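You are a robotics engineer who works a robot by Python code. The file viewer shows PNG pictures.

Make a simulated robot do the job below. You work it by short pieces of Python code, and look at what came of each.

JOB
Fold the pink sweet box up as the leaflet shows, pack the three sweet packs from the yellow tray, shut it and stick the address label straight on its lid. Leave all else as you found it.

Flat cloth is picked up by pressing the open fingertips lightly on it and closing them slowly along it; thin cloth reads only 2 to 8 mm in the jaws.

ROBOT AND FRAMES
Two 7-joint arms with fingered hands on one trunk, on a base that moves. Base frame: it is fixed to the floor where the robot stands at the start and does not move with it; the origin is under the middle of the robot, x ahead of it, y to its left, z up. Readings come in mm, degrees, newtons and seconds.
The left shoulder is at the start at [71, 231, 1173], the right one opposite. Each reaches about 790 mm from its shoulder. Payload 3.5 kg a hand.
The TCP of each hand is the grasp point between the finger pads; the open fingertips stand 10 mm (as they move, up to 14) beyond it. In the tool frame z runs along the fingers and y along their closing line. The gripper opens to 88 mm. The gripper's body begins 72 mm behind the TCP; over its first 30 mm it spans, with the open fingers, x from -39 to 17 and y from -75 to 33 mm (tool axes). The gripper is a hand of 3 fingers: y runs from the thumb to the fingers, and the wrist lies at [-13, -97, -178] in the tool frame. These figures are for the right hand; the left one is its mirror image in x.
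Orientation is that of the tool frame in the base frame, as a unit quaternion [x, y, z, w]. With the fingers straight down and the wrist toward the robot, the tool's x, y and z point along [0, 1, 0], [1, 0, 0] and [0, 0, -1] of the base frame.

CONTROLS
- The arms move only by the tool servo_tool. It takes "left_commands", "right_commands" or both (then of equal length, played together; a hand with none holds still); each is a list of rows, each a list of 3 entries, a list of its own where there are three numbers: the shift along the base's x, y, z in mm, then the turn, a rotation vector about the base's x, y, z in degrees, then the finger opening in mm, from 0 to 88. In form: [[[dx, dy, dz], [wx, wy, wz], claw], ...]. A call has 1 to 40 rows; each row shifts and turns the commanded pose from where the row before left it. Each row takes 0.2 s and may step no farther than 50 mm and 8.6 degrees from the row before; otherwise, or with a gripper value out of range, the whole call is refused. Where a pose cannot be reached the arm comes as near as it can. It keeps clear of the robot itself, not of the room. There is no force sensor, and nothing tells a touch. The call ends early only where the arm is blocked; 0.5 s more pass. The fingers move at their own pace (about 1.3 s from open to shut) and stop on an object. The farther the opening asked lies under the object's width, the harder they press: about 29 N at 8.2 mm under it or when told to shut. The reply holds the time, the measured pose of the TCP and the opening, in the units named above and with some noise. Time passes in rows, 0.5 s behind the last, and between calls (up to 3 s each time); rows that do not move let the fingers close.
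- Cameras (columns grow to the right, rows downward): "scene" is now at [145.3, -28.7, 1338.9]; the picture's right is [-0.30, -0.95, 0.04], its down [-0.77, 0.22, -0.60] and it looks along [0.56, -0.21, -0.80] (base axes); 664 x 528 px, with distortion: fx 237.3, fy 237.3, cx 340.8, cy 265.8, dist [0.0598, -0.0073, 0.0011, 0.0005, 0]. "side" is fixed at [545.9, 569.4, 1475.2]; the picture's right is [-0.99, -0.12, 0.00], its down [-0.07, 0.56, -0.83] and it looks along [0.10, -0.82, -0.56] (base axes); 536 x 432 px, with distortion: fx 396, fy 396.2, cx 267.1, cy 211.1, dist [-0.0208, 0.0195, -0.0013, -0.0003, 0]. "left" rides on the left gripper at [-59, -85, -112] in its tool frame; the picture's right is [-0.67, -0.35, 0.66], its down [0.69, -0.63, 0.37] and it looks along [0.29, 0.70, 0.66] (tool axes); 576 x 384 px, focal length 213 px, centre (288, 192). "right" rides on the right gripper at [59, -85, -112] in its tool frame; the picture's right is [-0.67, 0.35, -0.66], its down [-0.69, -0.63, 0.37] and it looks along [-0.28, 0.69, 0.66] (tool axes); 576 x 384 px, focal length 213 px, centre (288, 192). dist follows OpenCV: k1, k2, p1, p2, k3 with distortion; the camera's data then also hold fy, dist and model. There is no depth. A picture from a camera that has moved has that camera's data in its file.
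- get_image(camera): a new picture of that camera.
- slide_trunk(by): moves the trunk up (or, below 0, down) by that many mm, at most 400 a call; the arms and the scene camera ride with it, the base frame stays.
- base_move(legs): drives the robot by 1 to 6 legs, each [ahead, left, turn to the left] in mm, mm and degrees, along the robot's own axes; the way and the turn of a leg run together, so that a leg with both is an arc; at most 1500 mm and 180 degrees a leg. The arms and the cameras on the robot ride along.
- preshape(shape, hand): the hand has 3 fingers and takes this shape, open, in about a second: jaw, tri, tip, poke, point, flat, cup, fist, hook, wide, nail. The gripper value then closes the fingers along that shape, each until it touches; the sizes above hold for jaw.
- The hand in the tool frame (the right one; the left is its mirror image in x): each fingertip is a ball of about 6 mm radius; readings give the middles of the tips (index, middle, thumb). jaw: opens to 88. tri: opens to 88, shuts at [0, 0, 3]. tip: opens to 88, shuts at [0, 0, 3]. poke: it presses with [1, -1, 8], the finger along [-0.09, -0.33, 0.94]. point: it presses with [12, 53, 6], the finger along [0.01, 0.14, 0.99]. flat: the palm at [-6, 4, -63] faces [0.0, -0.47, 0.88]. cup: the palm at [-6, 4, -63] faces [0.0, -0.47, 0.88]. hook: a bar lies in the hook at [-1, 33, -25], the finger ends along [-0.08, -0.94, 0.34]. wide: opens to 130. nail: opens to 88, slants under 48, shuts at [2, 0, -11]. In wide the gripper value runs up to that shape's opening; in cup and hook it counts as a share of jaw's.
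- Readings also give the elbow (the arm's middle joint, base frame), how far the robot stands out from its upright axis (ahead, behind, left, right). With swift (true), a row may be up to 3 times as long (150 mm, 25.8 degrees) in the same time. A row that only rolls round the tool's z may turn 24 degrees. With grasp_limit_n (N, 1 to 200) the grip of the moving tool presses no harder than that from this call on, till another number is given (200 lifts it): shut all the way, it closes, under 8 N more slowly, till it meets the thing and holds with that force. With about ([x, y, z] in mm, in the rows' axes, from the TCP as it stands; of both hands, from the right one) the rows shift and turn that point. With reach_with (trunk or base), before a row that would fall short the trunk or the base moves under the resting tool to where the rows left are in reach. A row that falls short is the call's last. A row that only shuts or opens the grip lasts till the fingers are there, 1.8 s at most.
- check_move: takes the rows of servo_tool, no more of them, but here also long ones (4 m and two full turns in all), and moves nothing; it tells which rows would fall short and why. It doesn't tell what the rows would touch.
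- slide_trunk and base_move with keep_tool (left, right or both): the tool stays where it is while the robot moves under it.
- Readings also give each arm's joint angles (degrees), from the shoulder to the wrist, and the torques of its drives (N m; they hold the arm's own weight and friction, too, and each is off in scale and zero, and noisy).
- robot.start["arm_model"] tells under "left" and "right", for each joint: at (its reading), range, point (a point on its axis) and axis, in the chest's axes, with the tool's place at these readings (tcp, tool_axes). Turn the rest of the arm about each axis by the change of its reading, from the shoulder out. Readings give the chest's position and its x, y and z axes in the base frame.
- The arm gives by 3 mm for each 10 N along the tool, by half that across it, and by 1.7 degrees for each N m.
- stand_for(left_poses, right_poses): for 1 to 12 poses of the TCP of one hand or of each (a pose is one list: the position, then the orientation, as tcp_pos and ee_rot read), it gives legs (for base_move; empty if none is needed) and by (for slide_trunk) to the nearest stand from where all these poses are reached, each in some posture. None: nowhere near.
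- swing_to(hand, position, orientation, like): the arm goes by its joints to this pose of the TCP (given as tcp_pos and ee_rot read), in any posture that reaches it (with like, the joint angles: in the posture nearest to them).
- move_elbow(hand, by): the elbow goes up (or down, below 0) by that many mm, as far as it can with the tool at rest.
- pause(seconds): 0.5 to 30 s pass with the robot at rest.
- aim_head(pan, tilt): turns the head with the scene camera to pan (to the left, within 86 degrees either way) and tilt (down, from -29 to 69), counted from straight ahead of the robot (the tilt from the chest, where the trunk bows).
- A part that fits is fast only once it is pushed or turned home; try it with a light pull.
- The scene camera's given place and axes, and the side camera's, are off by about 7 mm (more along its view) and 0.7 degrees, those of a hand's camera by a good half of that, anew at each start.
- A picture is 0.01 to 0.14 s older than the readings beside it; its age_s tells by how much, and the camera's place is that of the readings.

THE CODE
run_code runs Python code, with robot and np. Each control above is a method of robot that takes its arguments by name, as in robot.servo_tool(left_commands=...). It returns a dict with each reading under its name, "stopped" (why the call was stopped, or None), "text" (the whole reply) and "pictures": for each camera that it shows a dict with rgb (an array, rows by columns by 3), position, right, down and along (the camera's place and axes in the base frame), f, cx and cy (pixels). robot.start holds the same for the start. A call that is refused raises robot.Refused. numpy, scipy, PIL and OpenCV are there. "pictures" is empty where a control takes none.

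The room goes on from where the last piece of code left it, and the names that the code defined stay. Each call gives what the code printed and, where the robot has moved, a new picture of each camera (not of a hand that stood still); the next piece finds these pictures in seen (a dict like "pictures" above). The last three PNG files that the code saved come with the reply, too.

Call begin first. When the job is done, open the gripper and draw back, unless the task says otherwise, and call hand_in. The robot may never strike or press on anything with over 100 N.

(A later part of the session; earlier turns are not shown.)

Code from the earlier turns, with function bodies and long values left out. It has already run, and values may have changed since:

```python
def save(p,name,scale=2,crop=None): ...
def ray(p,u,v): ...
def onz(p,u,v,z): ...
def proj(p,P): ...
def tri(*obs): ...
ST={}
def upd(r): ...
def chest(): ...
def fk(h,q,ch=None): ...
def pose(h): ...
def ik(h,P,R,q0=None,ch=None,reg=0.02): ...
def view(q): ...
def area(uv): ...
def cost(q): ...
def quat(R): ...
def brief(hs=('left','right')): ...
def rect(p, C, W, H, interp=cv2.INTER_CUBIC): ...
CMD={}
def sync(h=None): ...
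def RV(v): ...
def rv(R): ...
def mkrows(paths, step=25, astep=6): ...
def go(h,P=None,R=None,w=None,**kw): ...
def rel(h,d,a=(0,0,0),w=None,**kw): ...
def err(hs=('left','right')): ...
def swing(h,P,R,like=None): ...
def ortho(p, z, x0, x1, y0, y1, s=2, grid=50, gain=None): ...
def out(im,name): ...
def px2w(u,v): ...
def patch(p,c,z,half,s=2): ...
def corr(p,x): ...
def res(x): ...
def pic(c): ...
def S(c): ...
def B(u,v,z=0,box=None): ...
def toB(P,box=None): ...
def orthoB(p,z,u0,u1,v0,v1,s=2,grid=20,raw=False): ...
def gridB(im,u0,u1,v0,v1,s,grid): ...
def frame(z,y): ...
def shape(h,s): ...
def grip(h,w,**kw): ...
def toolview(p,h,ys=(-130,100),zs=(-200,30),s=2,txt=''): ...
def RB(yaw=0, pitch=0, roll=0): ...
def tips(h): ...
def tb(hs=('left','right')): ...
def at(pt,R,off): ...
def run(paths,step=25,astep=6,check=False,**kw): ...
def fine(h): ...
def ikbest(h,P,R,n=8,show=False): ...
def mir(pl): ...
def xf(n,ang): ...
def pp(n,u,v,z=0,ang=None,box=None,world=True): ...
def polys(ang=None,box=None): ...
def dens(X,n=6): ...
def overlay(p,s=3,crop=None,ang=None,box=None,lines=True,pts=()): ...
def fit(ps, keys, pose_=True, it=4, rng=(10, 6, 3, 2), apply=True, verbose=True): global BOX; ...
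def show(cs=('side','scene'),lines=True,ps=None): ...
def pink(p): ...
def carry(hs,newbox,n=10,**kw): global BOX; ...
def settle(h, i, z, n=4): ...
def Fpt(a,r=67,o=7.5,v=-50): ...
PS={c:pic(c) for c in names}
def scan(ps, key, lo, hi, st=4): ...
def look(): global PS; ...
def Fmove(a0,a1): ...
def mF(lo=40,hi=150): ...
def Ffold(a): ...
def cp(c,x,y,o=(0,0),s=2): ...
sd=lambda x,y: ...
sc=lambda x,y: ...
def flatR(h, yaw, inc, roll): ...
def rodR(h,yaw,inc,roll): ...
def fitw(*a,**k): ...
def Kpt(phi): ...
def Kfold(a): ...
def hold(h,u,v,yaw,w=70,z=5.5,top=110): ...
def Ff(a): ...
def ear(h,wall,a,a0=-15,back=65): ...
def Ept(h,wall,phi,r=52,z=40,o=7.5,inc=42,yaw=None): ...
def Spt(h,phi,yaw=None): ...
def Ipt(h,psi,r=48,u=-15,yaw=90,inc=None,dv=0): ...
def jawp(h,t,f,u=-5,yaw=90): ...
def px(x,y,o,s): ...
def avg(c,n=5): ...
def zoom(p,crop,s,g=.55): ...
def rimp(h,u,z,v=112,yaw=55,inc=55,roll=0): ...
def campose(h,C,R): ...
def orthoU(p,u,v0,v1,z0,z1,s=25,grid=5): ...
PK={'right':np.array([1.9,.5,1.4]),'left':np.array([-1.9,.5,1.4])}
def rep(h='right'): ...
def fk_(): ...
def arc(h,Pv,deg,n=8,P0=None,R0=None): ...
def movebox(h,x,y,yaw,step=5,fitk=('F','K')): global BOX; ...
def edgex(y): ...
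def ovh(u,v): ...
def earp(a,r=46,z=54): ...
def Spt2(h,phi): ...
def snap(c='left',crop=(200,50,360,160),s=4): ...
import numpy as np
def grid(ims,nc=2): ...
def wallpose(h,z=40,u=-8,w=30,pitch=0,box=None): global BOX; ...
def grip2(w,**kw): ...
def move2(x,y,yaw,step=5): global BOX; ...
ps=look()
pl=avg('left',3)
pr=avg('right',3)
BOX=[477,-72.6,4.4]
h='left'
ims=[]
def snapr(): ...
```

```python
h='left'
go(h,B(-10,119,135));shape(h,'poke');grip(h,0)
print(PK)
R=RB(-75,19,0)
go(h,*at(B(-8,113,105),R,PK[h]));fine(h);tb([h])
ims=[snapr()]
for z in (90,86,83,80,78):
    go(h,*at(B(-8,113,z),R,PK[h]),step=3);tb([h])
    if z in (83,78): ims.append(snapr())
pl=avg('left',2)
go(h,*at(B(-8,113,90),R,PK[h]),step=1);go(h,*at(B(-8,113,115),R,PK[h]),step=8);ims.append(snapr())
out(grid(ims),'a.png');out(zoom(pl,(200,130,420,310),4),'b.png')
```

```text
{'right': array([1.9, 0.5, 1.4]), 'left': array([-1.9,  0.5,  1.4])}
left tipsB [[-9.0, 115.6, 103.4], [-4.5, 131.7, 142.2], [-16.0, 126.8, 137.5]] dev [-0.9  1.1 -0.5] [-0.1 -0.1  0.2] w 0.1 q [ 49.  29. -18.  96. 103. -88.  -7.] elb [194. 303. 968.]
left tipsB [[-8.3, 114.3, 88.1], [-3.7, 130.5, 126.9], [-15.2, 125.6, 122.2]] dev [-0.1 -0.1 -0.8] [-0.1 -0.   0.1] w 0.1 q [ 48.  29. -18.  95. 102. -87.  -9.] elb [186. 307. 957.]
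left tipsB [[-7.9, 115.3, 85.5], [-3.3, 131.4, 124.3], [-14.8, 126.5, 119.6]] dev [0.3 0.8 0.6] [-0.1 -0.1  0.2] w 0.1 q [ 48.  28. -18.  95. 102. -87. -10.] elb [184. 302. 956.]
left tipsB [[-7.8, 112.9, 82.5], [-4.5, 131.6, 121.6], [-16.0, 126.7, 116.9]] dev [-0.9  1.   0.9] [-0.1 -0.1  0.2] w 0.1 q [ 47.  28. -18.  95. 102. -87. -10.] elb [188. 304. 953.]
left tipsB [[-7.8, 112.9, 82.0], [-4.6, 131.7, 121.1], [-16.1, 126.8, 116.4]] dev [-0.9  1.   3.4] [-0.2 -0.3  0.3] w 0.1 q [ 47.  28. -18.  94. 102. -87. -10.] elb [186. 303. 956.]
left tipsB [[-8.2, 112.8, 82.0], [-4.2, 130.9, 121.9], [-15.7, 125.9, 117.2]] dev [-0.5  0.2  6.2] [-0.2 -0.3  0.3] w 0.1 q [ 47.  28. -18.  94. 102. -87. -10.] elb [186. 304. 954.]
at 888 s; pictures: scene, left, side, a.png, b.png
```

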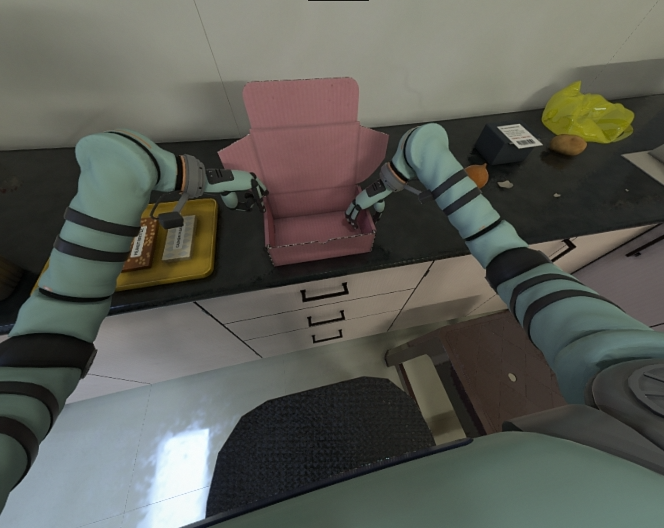

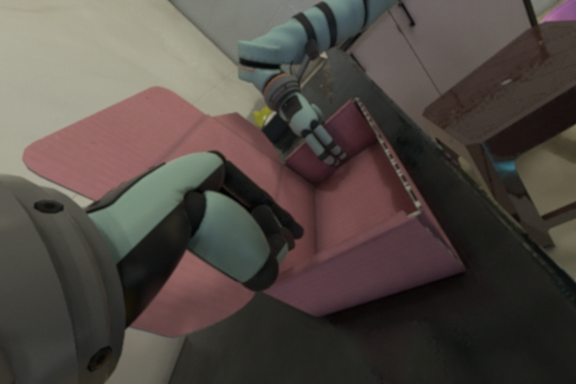

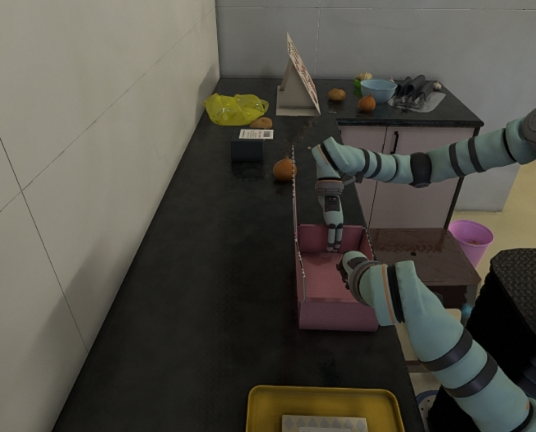

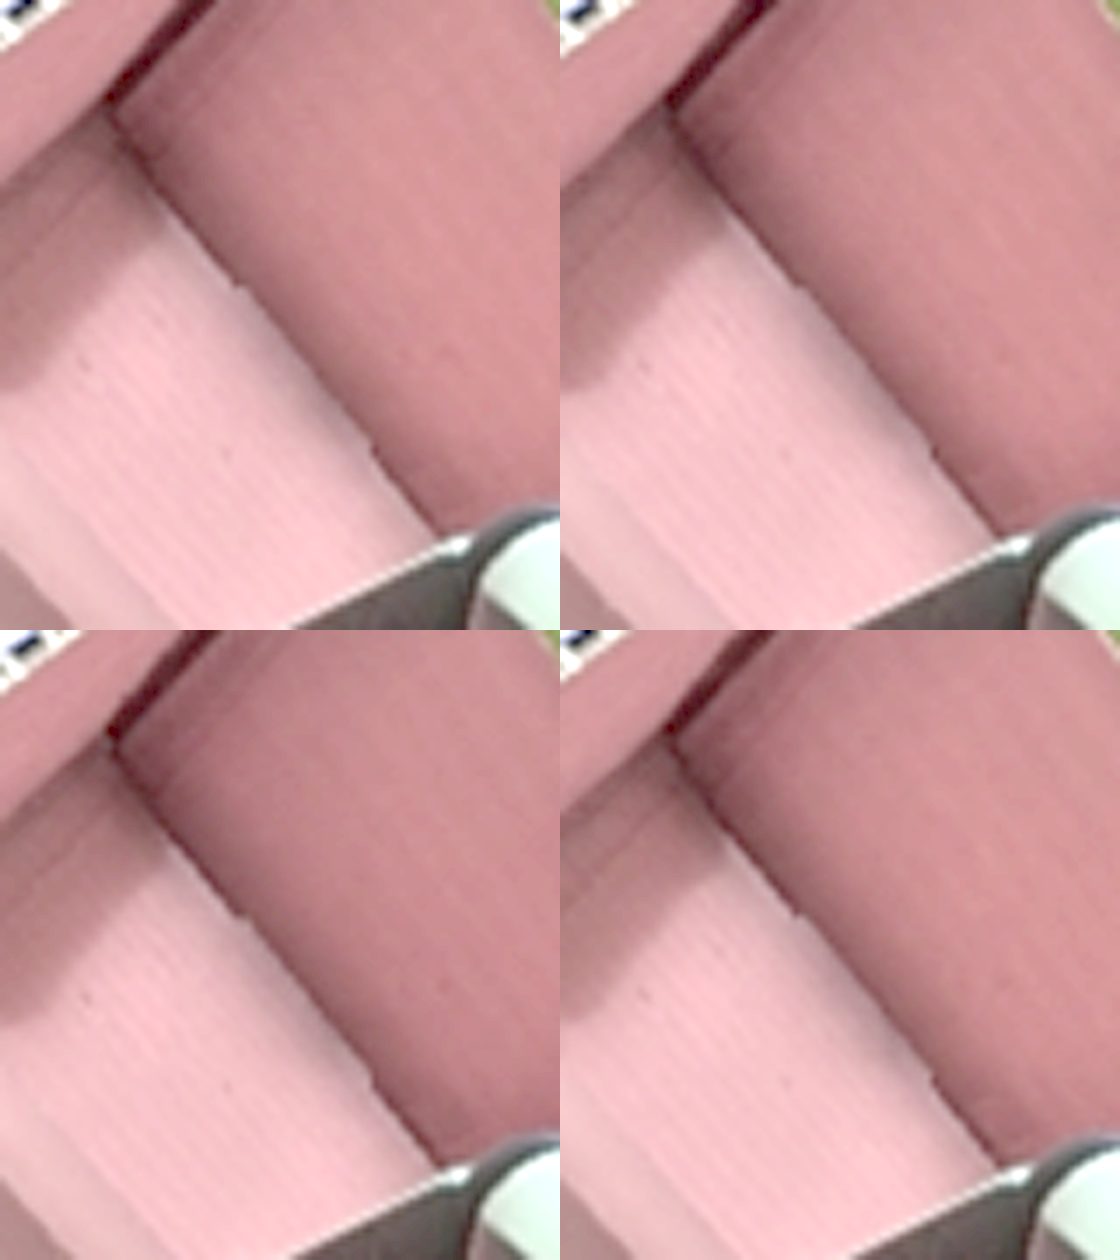

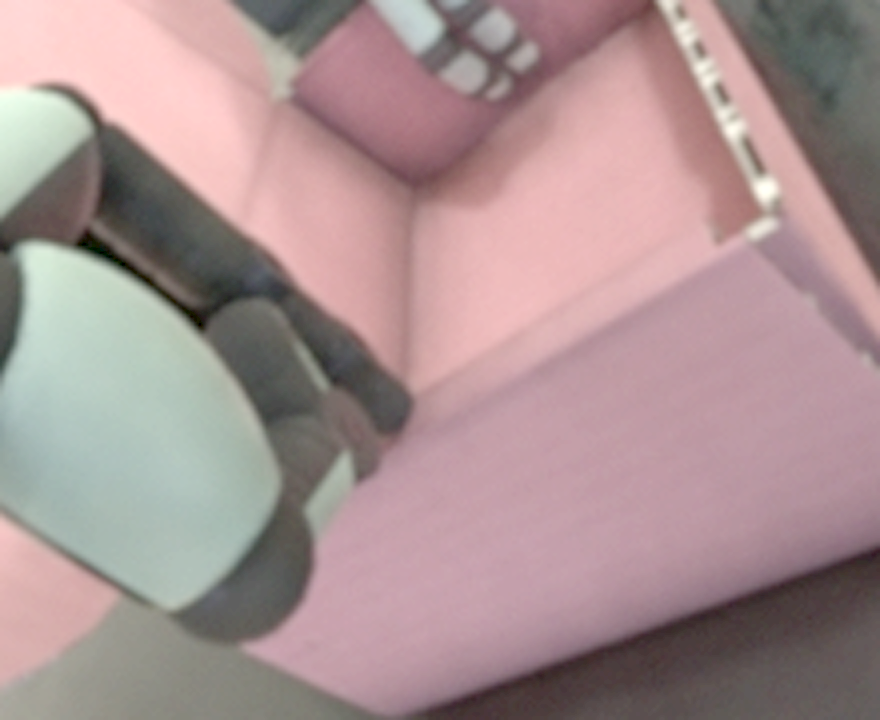

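```python
go('right',B(-10,-115,120),step=10);go('right',B(-30,-200,160))
h='left'
go(h,B(-20,150,150));shape(h,'jaw')
upd(robot.aim_head(pan=25,tilt=50))
P=np.array([470,300,1010.]);R=RB(-10,0)
q,e=ik(h,P,R);print(q.round(0),e)
go(h,P,R)
ps=look()
out(zoom(PS['scene'],(180,150,420,330),4),'a.png');out(zoom(PS['left'],(0,0,576,384),2),'b.png')
```

```text
[  48.   59.  -13.  102.   91. -104.   54.] 0.013724193018817495
at 899 s; pictures: scene, right, left, side, a.png, b.png
```

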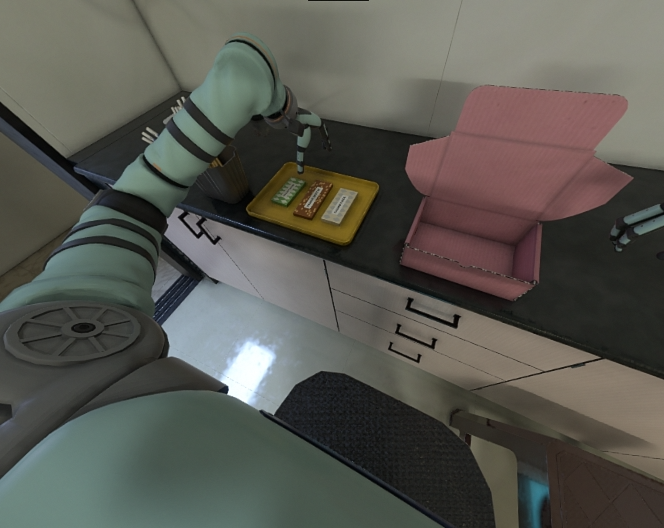

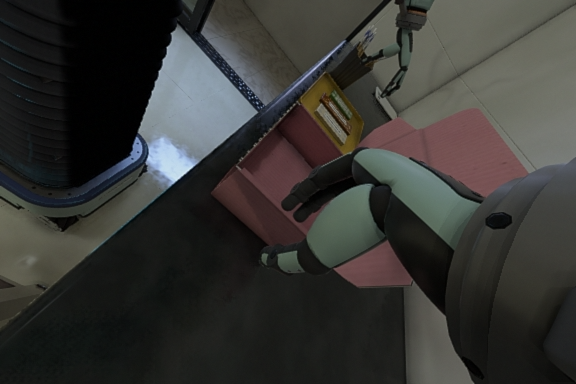

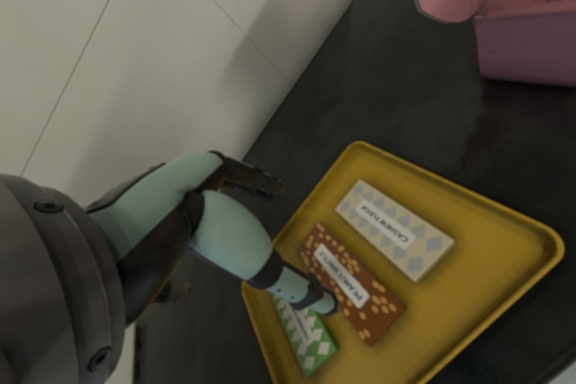

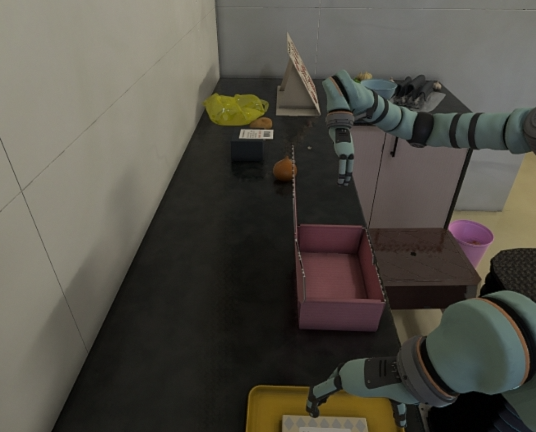

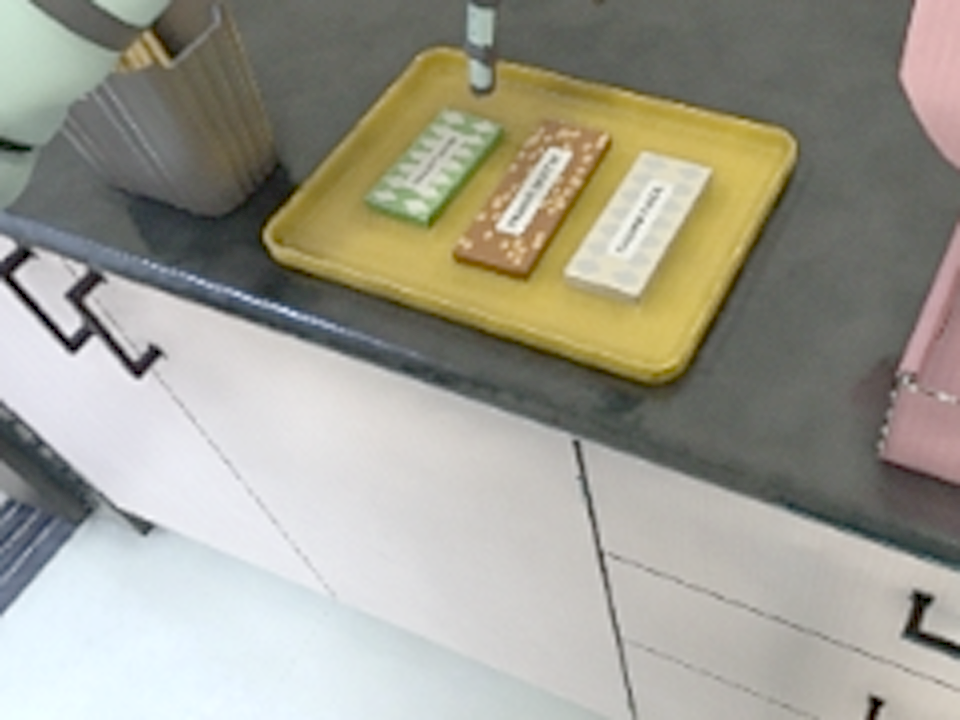

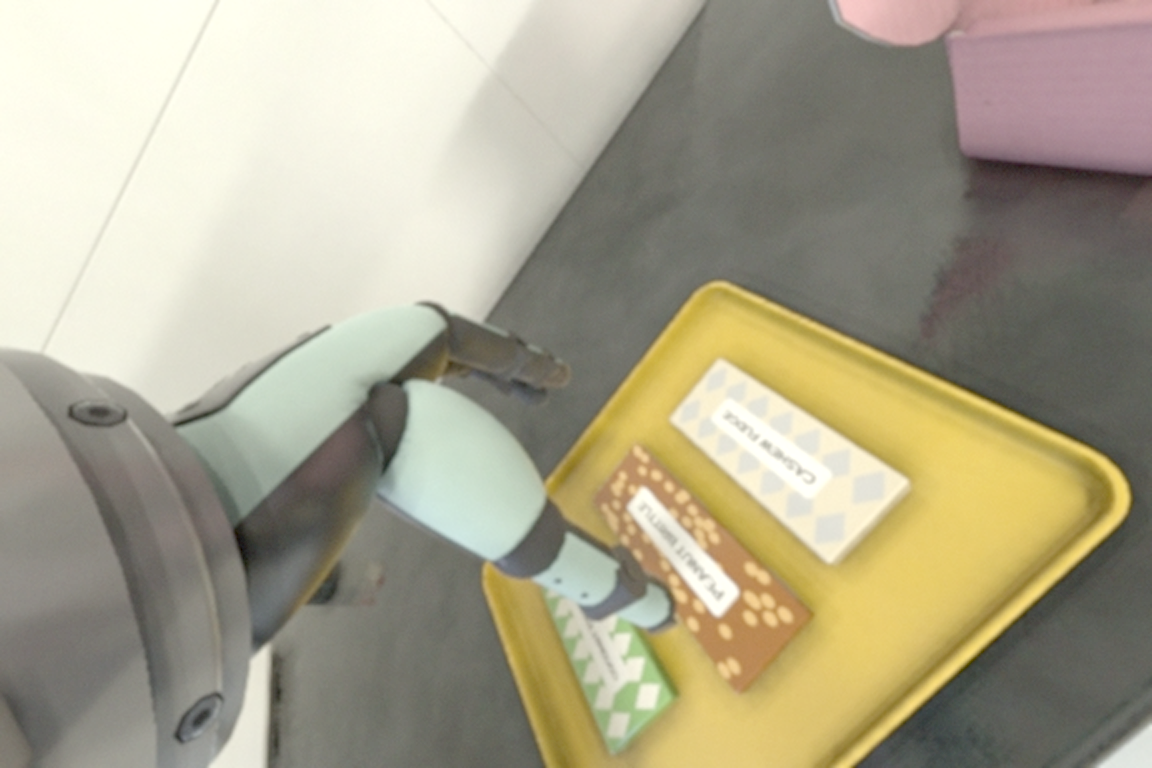

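```python
p1=avg('left',4);sc=avg('scene',4);sd=avg('side',4)
h='left'
P=np.array([560,330,1010.]);R=RB(-30,0)
q,e=ik(h,P,R);print(q.round(0),e,fk(h,q)[2][3])
go(h,P,R)
p2=avg('left',4)
print(p1['position'],p2['position'],sc['position'])
out(zoom(p2,(0,0,576,384),2),'b.png')
ims=[ortho(p,868,370,600,190,500,s=2) for p in (p1,p2,sc,sd)]
out(grid(ims),'a.png')
```

```text
[ 65.  49. -14.  64.  95. -98.  10.] 0.0192752690450704 [ 212.9  374.7 1077.7]
[ 375.1  245.5 1122.9] [ 454.9  311.5 1122.8] [  69.9  -12.5 1332.5]
at 903 s; pictures: scene, left, side, b.png, a.png
```

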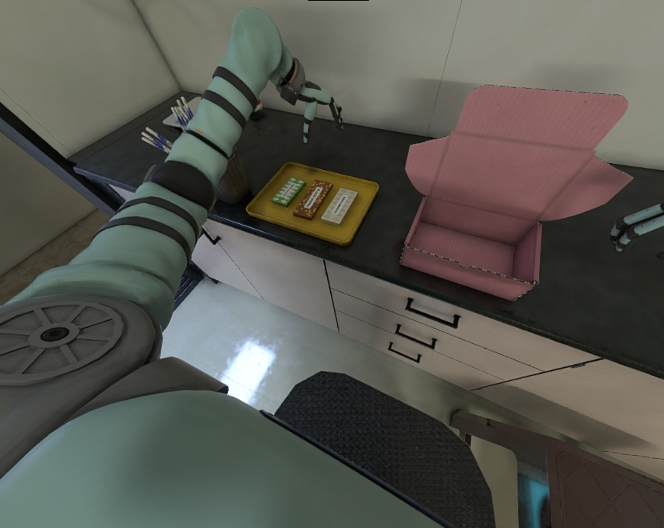

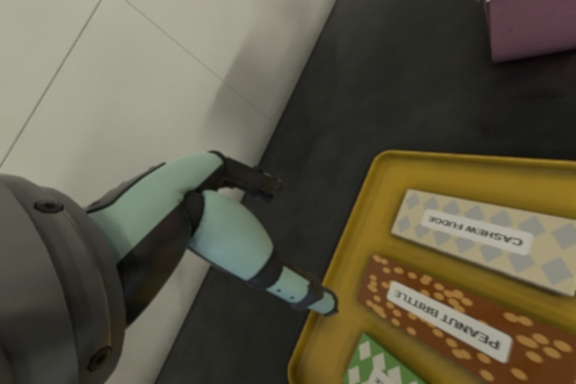

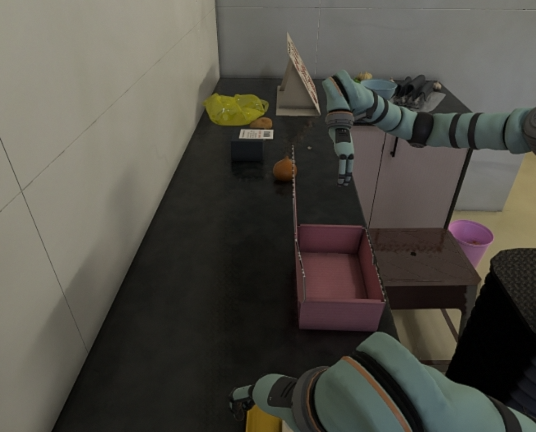

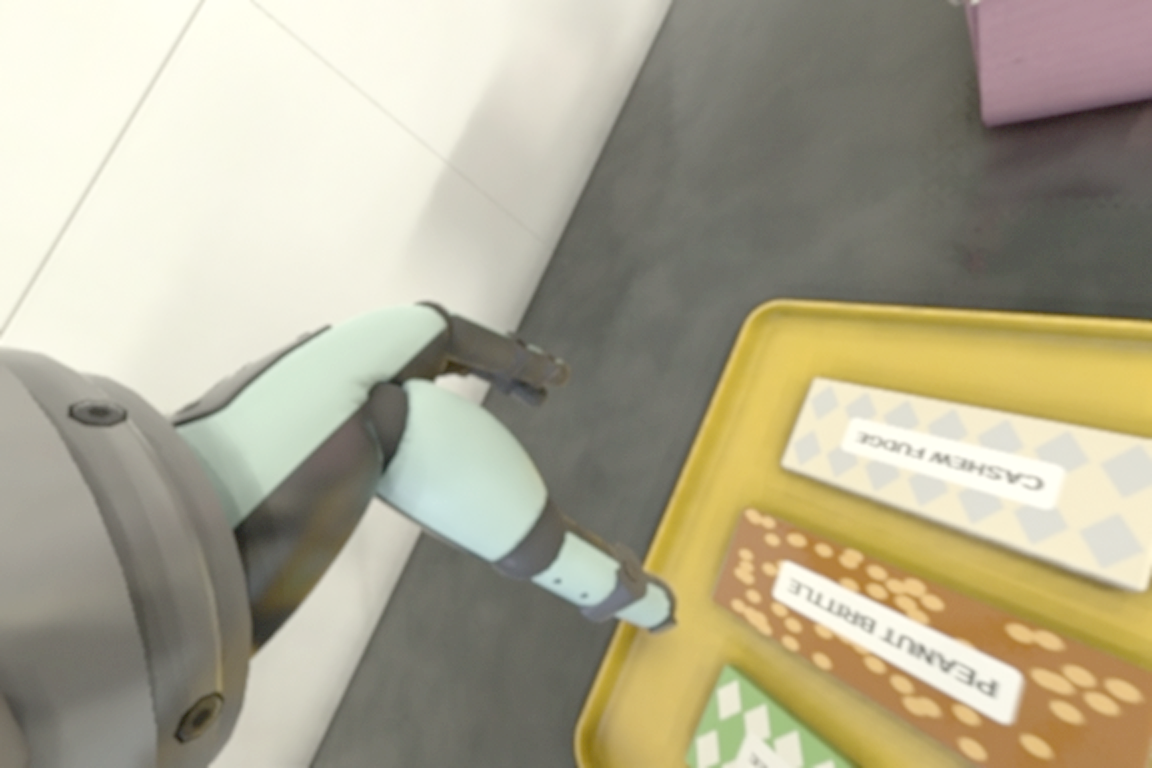

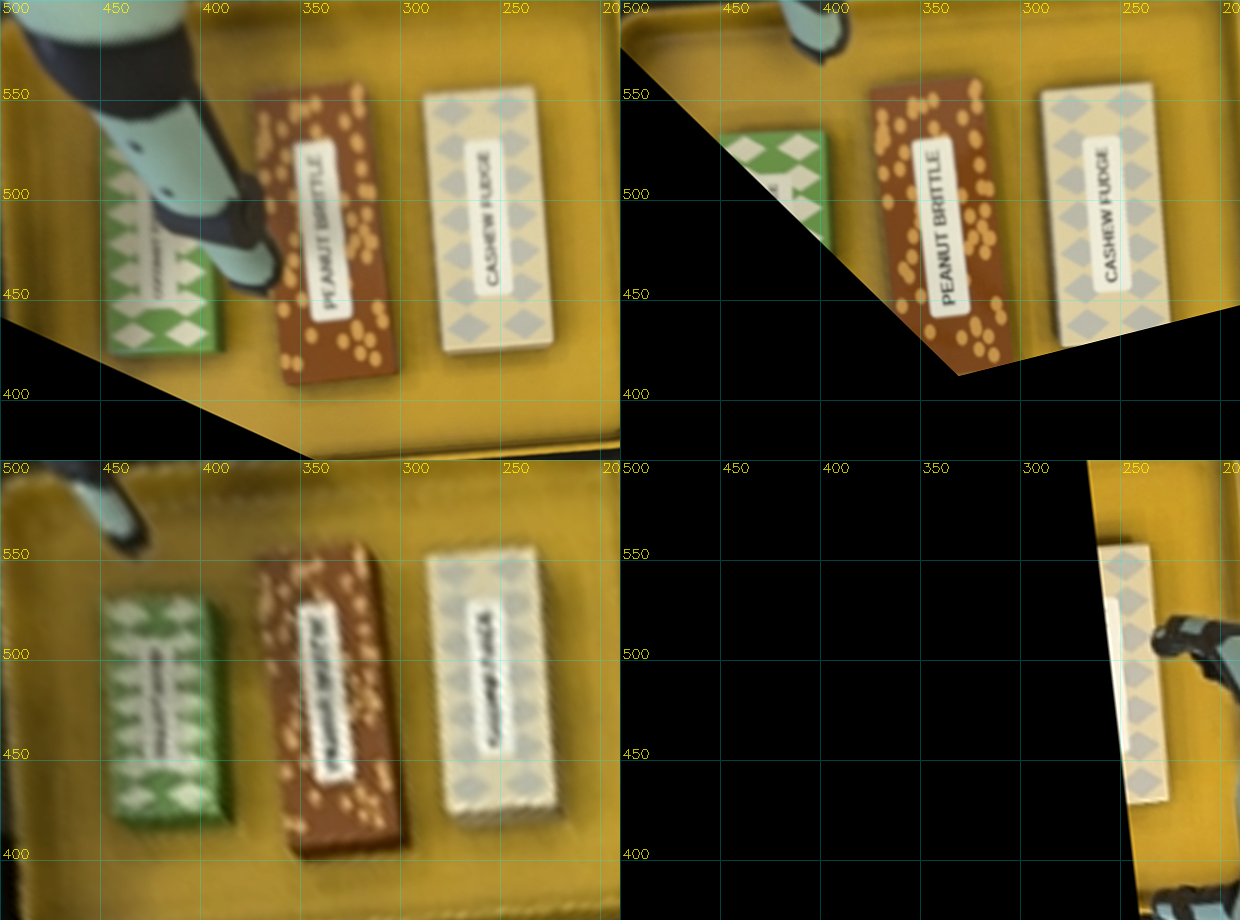

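```python
h='left'
PK_={'cashew':([491.5,256],4.5,128.5,55),'peanut':([485,339],6.9,146,56),'green':([479,422],2.6,110,53)}
def RW(yaw,pitch=0,roll=0): return RB(yaw-BOX[2],pitch,roll)
P=np.array([470,200,1000.]);R=RW(-85)
go(h,P,R);
upd(robot.aim_head(pan=45,tilt=40))
sc2=avg('scene',3)
out(zoom(sc2,(180,120,480,360),4),'a.png')
for n,(c,yw,L_,W_) in PK_.items():
    for z in (862,960):
        q,e=ik(h,np.array([*c,z]),RW(yw-90));print(n,z,q.round(0),round(e,1),np.array(fk(h,q)[2]).round(0)[[3,5]].tolist())
for P,R in ((B(-5,-42,11),RB(-90)),(B(-5,-42,130),RB(-90)),(B(10,0,28),RB(0)),(B(0,0,130),RB(0))):
    q,e=ik(h,P,R);print(q.round(0),round(e,1))
print(ST['left_elbow'],fk(h,ST['left_joint angles'])[2])
```

```text
cashew 862 [  56.   39.  -17.   57.  119. -115.  -41.] 0.0 [[211.0, 344.0, 1011.0], [497.0, 353.0, 1040.0]]
cashew 960 [  63.   44.  -17.   62.  131. -125.  -25.] 0.0 [[222.0, 358.0, 1054.0], [497.0, 353.0, 1138.0]]
peanut 862 [  58.   44.  -15.   44.  123. -119.  -50.] 0.0 [[208.0, 364.0, 1034.0], [486.0, 437.0, 1040.0]]
peanut 960 [  64.   49.  -15.   51.  134. -131.  -32.] 0.0 [[212.0, 379.0, 1072.0], [486.0, 437.0, 1138.0]]
green 862 [  72.   46.  -25.   11.  125. -120.  -75.] 10.9 [[239.0, 352.0, 1096.0], [474.0, 510.0, 1044.0]]
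green 960 [  81.   49.  -22.   11.  131. -137.  -59.] 4.2 [[244.0, 355.0, 1145.0], [482.0, 516.0, 1139.0]]
[ 69.   6. -38.  59.  93. -87. -18.] 0.0
[  79.   10.  -34.   64.  103. -100.   -4.] 0.0
[  62.    4.  -42.   82.   47. -114.   94.] 0.0
[  72.    6.  -38.   88.   67. -135.  107.] 0.0
[216.6, 361.8, 1060.5] [[ -22.6  120.9 1139.1]
 [  -9.2  186.5 1146.7]
 [  52.6  243.9 1114.3]
 [ 217.2  365.  1055. ]
 [ 308.3  358.7 1084.1]
 [ 470.5  301.3 1174.7]
 [ 473.4  268.2 1130.9]]
at 909 s; pictures: scene, left, side, a.png
```

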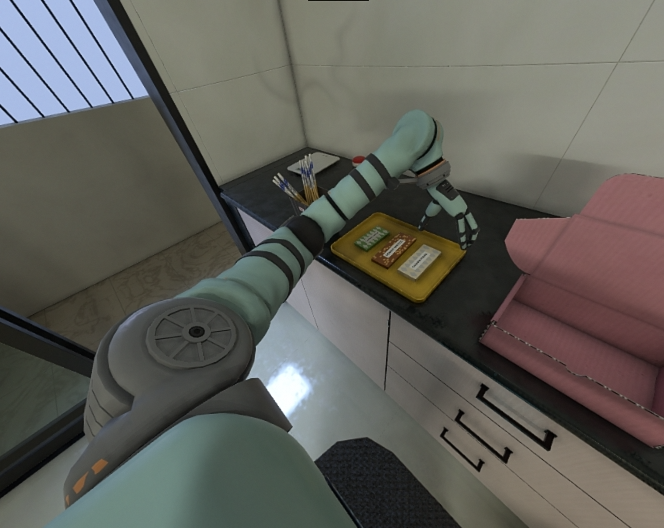

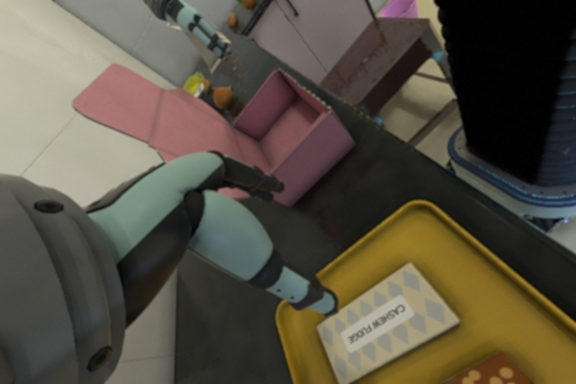

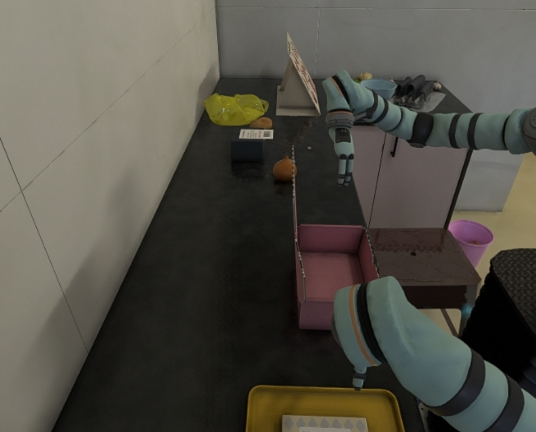

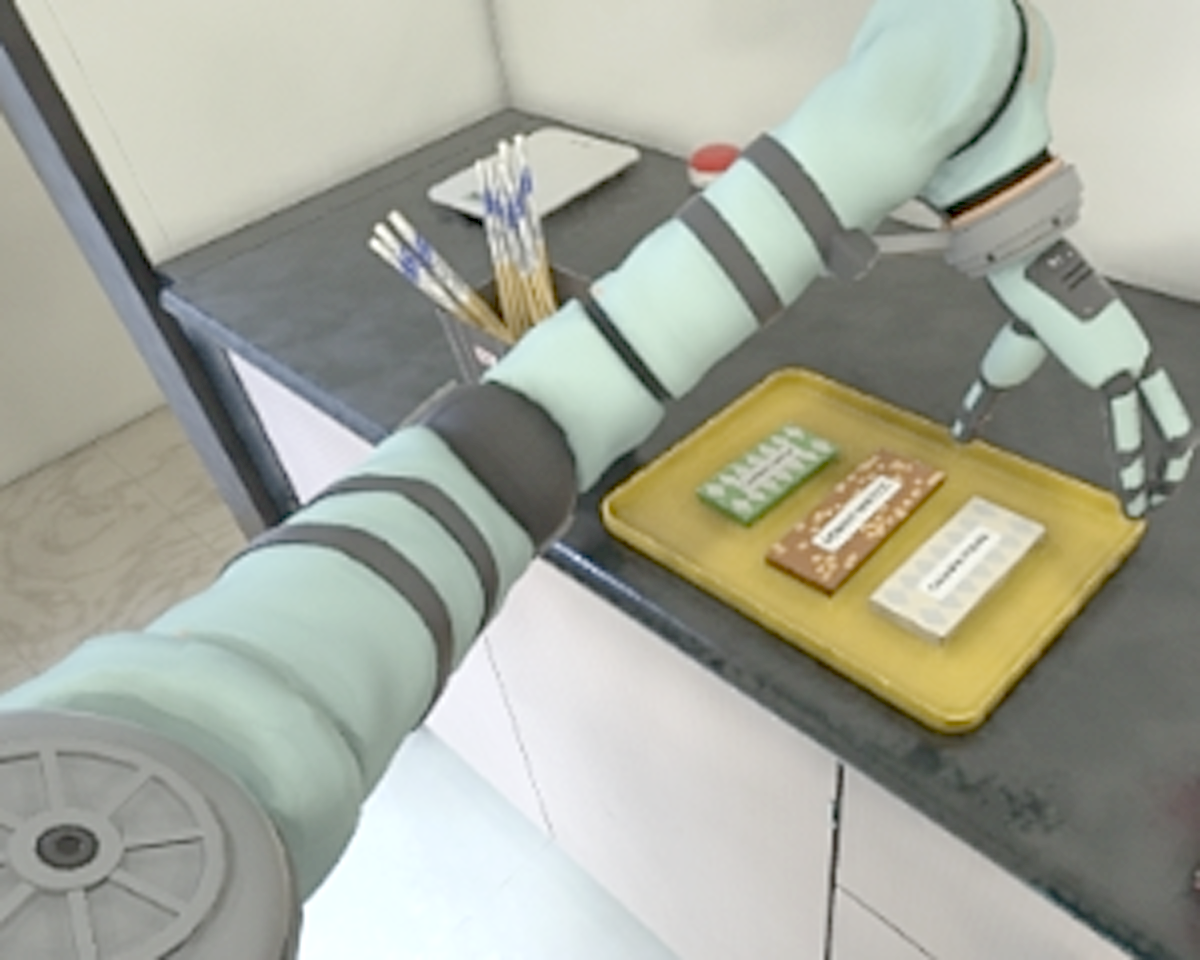

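```python
for x,y in ((215,215),(275,170),(105,185)): print(onz(sc,*px(x,y,(180,150),4),850).round(0))
print(onz(sc2,*px(600,510,(180,120),4),865).round(0))
h='left'
c,yw,_,_=PK_['green']
for z in (862,960):
    for q0 in ([50,50,-20,80,60,-100,130],[70,60,-60,100,30,-100,150],[30,20,20,80,-60,-90,150],[60,90,-60,110,10,-60,120],[60,40,0,100,-90,100,0],[60,80,-60,100,-130,100,-20]):
        q,e=ik(h,np.array([*c,z]),RW(yw+90),q0=q0);print(z,q.round(0),round(e,1),np.array(fk(h,q)[2]).round(0)[[3,5]].tolist())
r=robot.stand_for(right_poses=[[479,422,862,*quat(RW(92.6))],[479,422,980,*quat(RW(92.6))],[*B(-5,36,11),*quat(RB(90))],[*B(-5,36,130),*quat(RB(90))]]);print(r['text'])
print({k:v for k,v in ST.items() if 'stand' in k or 'out' in k})
```

```text
[373. 551. 850.]
[431. 543. 850.]
[360. 649. 850.]
[359. 485. 865.]
862 [  51.   42.  -22.   71.   66. -138.  148.] 0.0 [[189.0, 363.0, 1000.0], [471.0, 325.0, 1040.0]]
862 [  63.   56.  -55.   71.   86. -123.  155.] 0.0 [[195.0, 398.0, 1073.0], [471.0, 325.0, 1040.0]]
862 [  56.    5.   38.   71.  -15. -115.   95.] 0.0 [[224.0, 205.0, 955.0], [471.0, 325.0, 1040.0]]
862 [  69.   59.  -66.   72.   90. -117.  155.] 0.0 [[199.0, 400.0, 1097.0], [471.0, 325.0, 1040.0]]
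862 [  80.   61.  -86.   72. -151.  106.  -92.] 0.0 [[210.0, 396.0, 1136.0], [471.0, 325.0, 1040.0]]
862 [  83.   61.  -92.   72. -146.  102.  -90.] 0.0 [[213.0, 393.0, 1147.0], [471.0, 325.0, 1040.0]]
960 [  67.   59.  -43.   76.   99. -146.  163.] 0.0 [[197.0, 403.0, 1098.0], [471.0, 325.0, 1138.0]]
960 [  78.   65.  -64.   76.  103. -131.  159.] 0.0 [[196.0, 410.0, 1145.0], [471.0, 325.0, 1138.0]]
960 [  66.    5.   42.   76.  -17. -126.   90.] 0.0 [[255.0, 196.0, 999.0], [471.0, 325.0, 1138.0]]
960 [  85.   67.  -77.   76.  105. -123.  157.] 0.0 [[198.0, 408.0, 1170.0], [471.0, 325.0, 1138.0]]
960 [  92.   67.  -89.   76. -150.  115. -101.] 0.0 [[200.0, 403.0, 1193.0], [471.0, 325.0, 1138.0]]
960 [  95.   67.  -94.   76. -145.  112.  -99.] 0.0 [[201.0, 400.0, 1203.0], [471.0, 325.0, 1138.0]]
legs: [[150.0, 300.0, 0.0]]
by: 0.0
{'stands out': [615.0, 263.0, 472.0, 520.0], "left joints allow a turn about the tool's z of": [30.0, -150.0], "right joints allow a turn about the tool's z of": [150.0, -30.0], 'right hand out of reach, approached as far as the arm can': 'row 7 (row 7: joint 5 at its end (1 is at the shoulder); short by 8.0 mm and 1.0 degrees)', 'left hand out of reach, approached as far as the arm can': 'row 7 (row 7: joint 4 at its end (1 is at the shoulder); short by 21.0 mm and 3.0 degrees)'}
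at 911 s; pictures: scene, side
```

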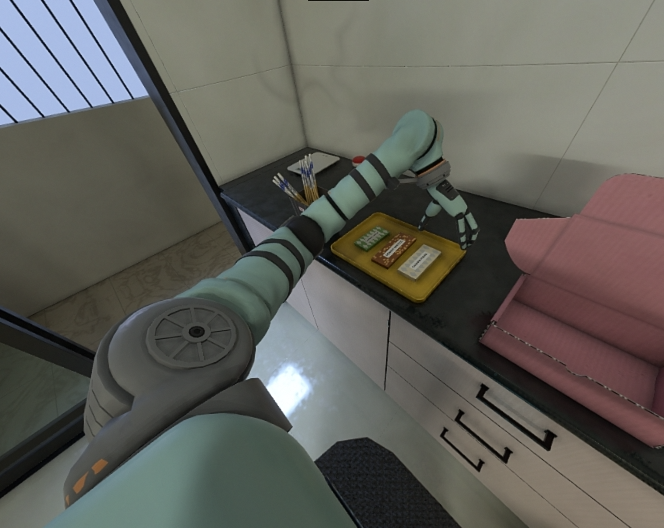

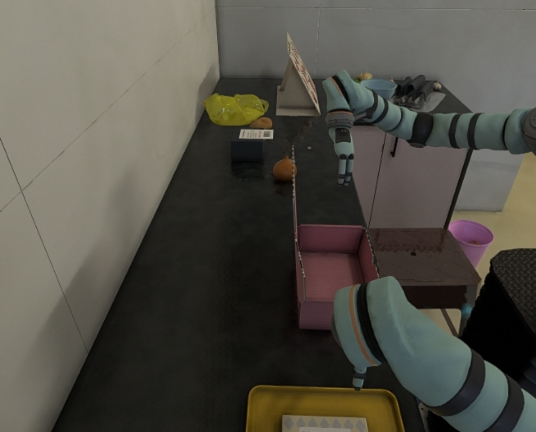

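```python
h='left'
upd(robot.aim_head(pan=15,tilt=50))
def packpose(n,z,side=-90,du=-12):
    c,yw,L_,W_=PK_[n];a=np.radians(yw)
    return np.array([c[0]+du*np.cos(a),c[1]+du*np.sin(a),z]),RW(yw+side)
run({h:[(*packpose('cashew',950),70),(*packpose('cashew',895),70)]});fine(h)
pa=avg('left',2)
go(h,*packpose('cashew',864),step=8);tb([h]);print(tips(h).round(1))
ps=look()
out(zoom(pa,(200,100,500,384),3),'a.png');out(zoom(PS['left'],(200,100,500,384),3),'b.png');out(zoom(PS['scene'],(180,130,380,280),4),'c.png')
```

```text
left tipsB [[22.9, 285.6, 10.5], [36.1, 285.4, 11.1], [26.6, 367.4, 10.8]] dev [-0.2 -0.5  1.4] [-0.1 -0.2 -0. ] w 70.8 q [  53.   39.  -13.   63.  119. -118.  -37.] elb [ 194.  348. 1003.]
[[478.  214.  862.5]
 [491.1 214.7 863.1]
 [475.4 295.8 862.8]]
at 918 s; pictures: scene, left, side, a.png, b.png, c.png
```

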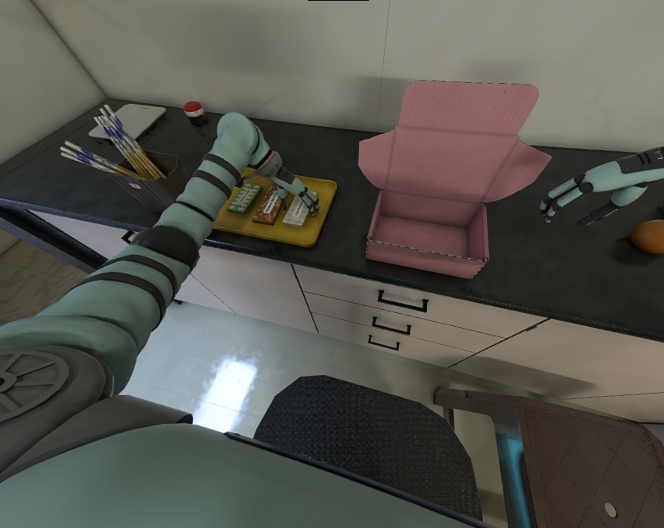

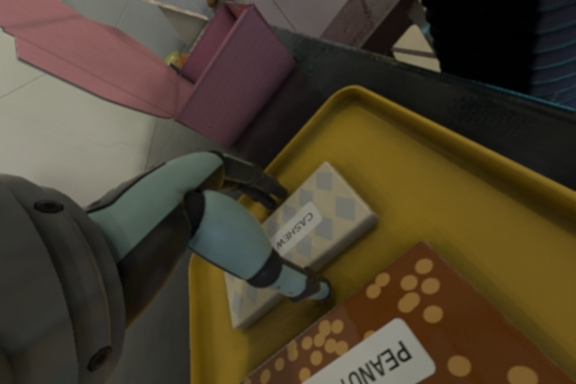

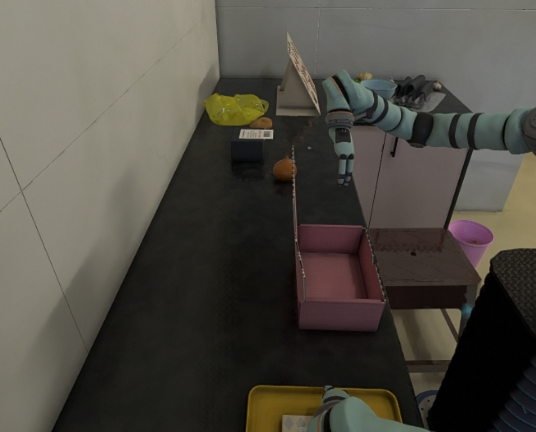

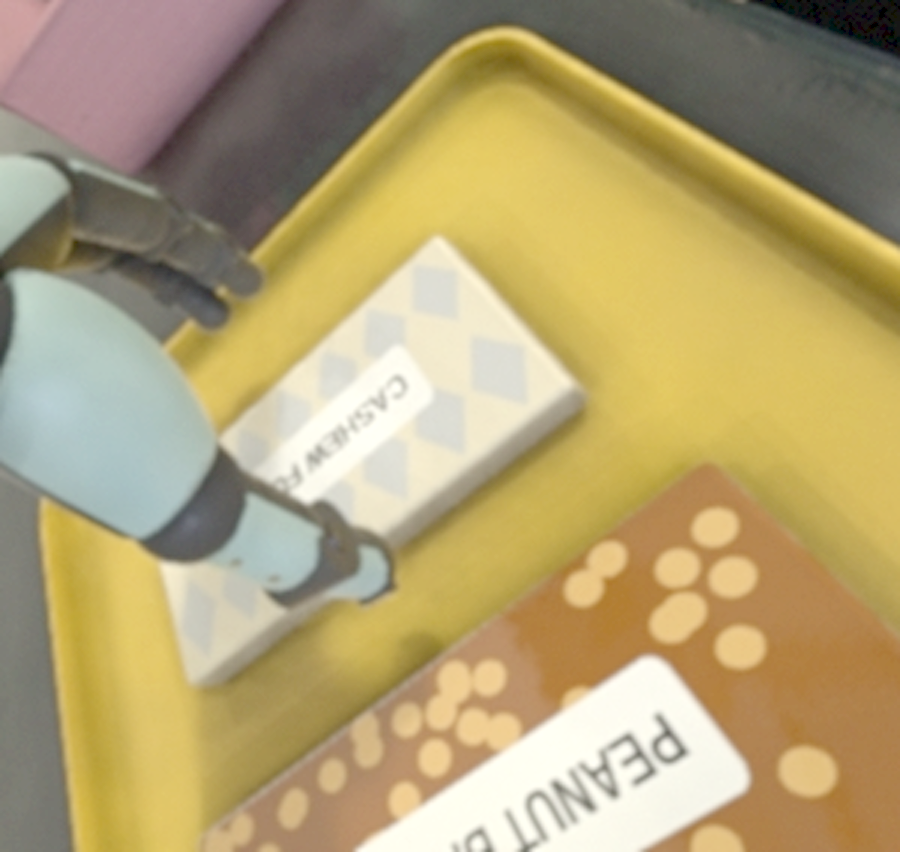

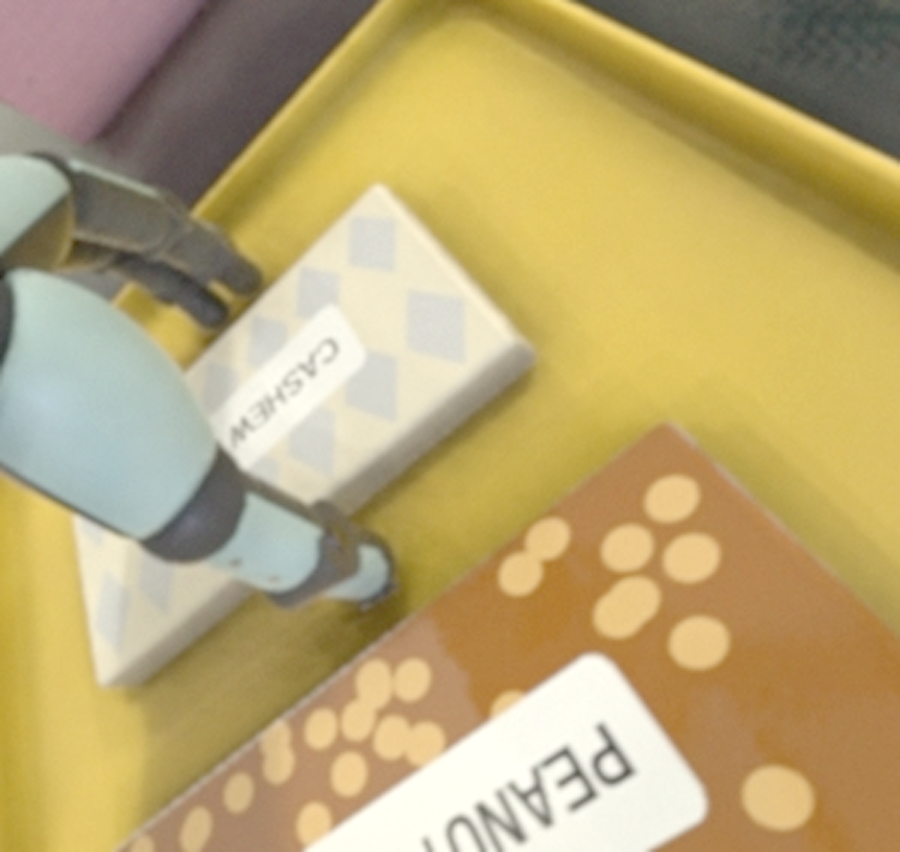

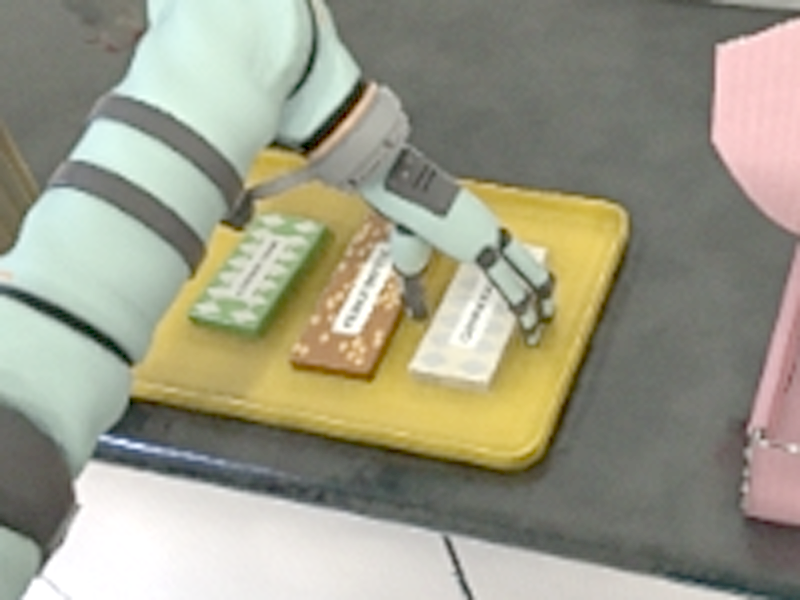

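```python
h='left'
go(h,*packpose('cashew',862),step=4)
grip(h,0,grasp_limit_n=12);upd(robot.pause(seconds=0.5));tb([h]);print(tips(h).round(1))
Zg=pose(h)[0][2]
go(h,CMD[h][0]+[0,0,25],step=6);go(h,CMD[h][0]+[0,0,100],step=20);tb([h])
ps=look()
out(zoom(PS['left'],(200,100,500,384),3),'b.png');out(zoom(PS['scene'],(180,100,380,280),4),'c.png')
```

```text
left tipsB [[22.4, 297.4, 7.3], [37.5, 298.2, 8.1], [26.7, 361.9, 8.5]] dev [-0.5 -0.4  1.3] [-0.1 -0.2 -0. ] w 50.8 q [  53.   38.  -13.   62.  119. -118.  -37.] elb [ 195.  344. 1000.]
[[476.6 225.6 859.3]
 [491.6 227.6 860.1]
 [475.8 290.2 860.5]]
left tipsB [[21.1, 296.9, 133.2], [36.2, 297.7, 134.0], [25.3, 361.4, 134.4]] dev [-1.8 -0.9  2.2] [-0.1 -0.2 -0. ] w 50.5 q [  63.   47.  -17.   68.  136. -128.  -20.] elb [ 211.  370. 1068.]
at 923 s; pictures: scene, left, side, b.png, c.png
```

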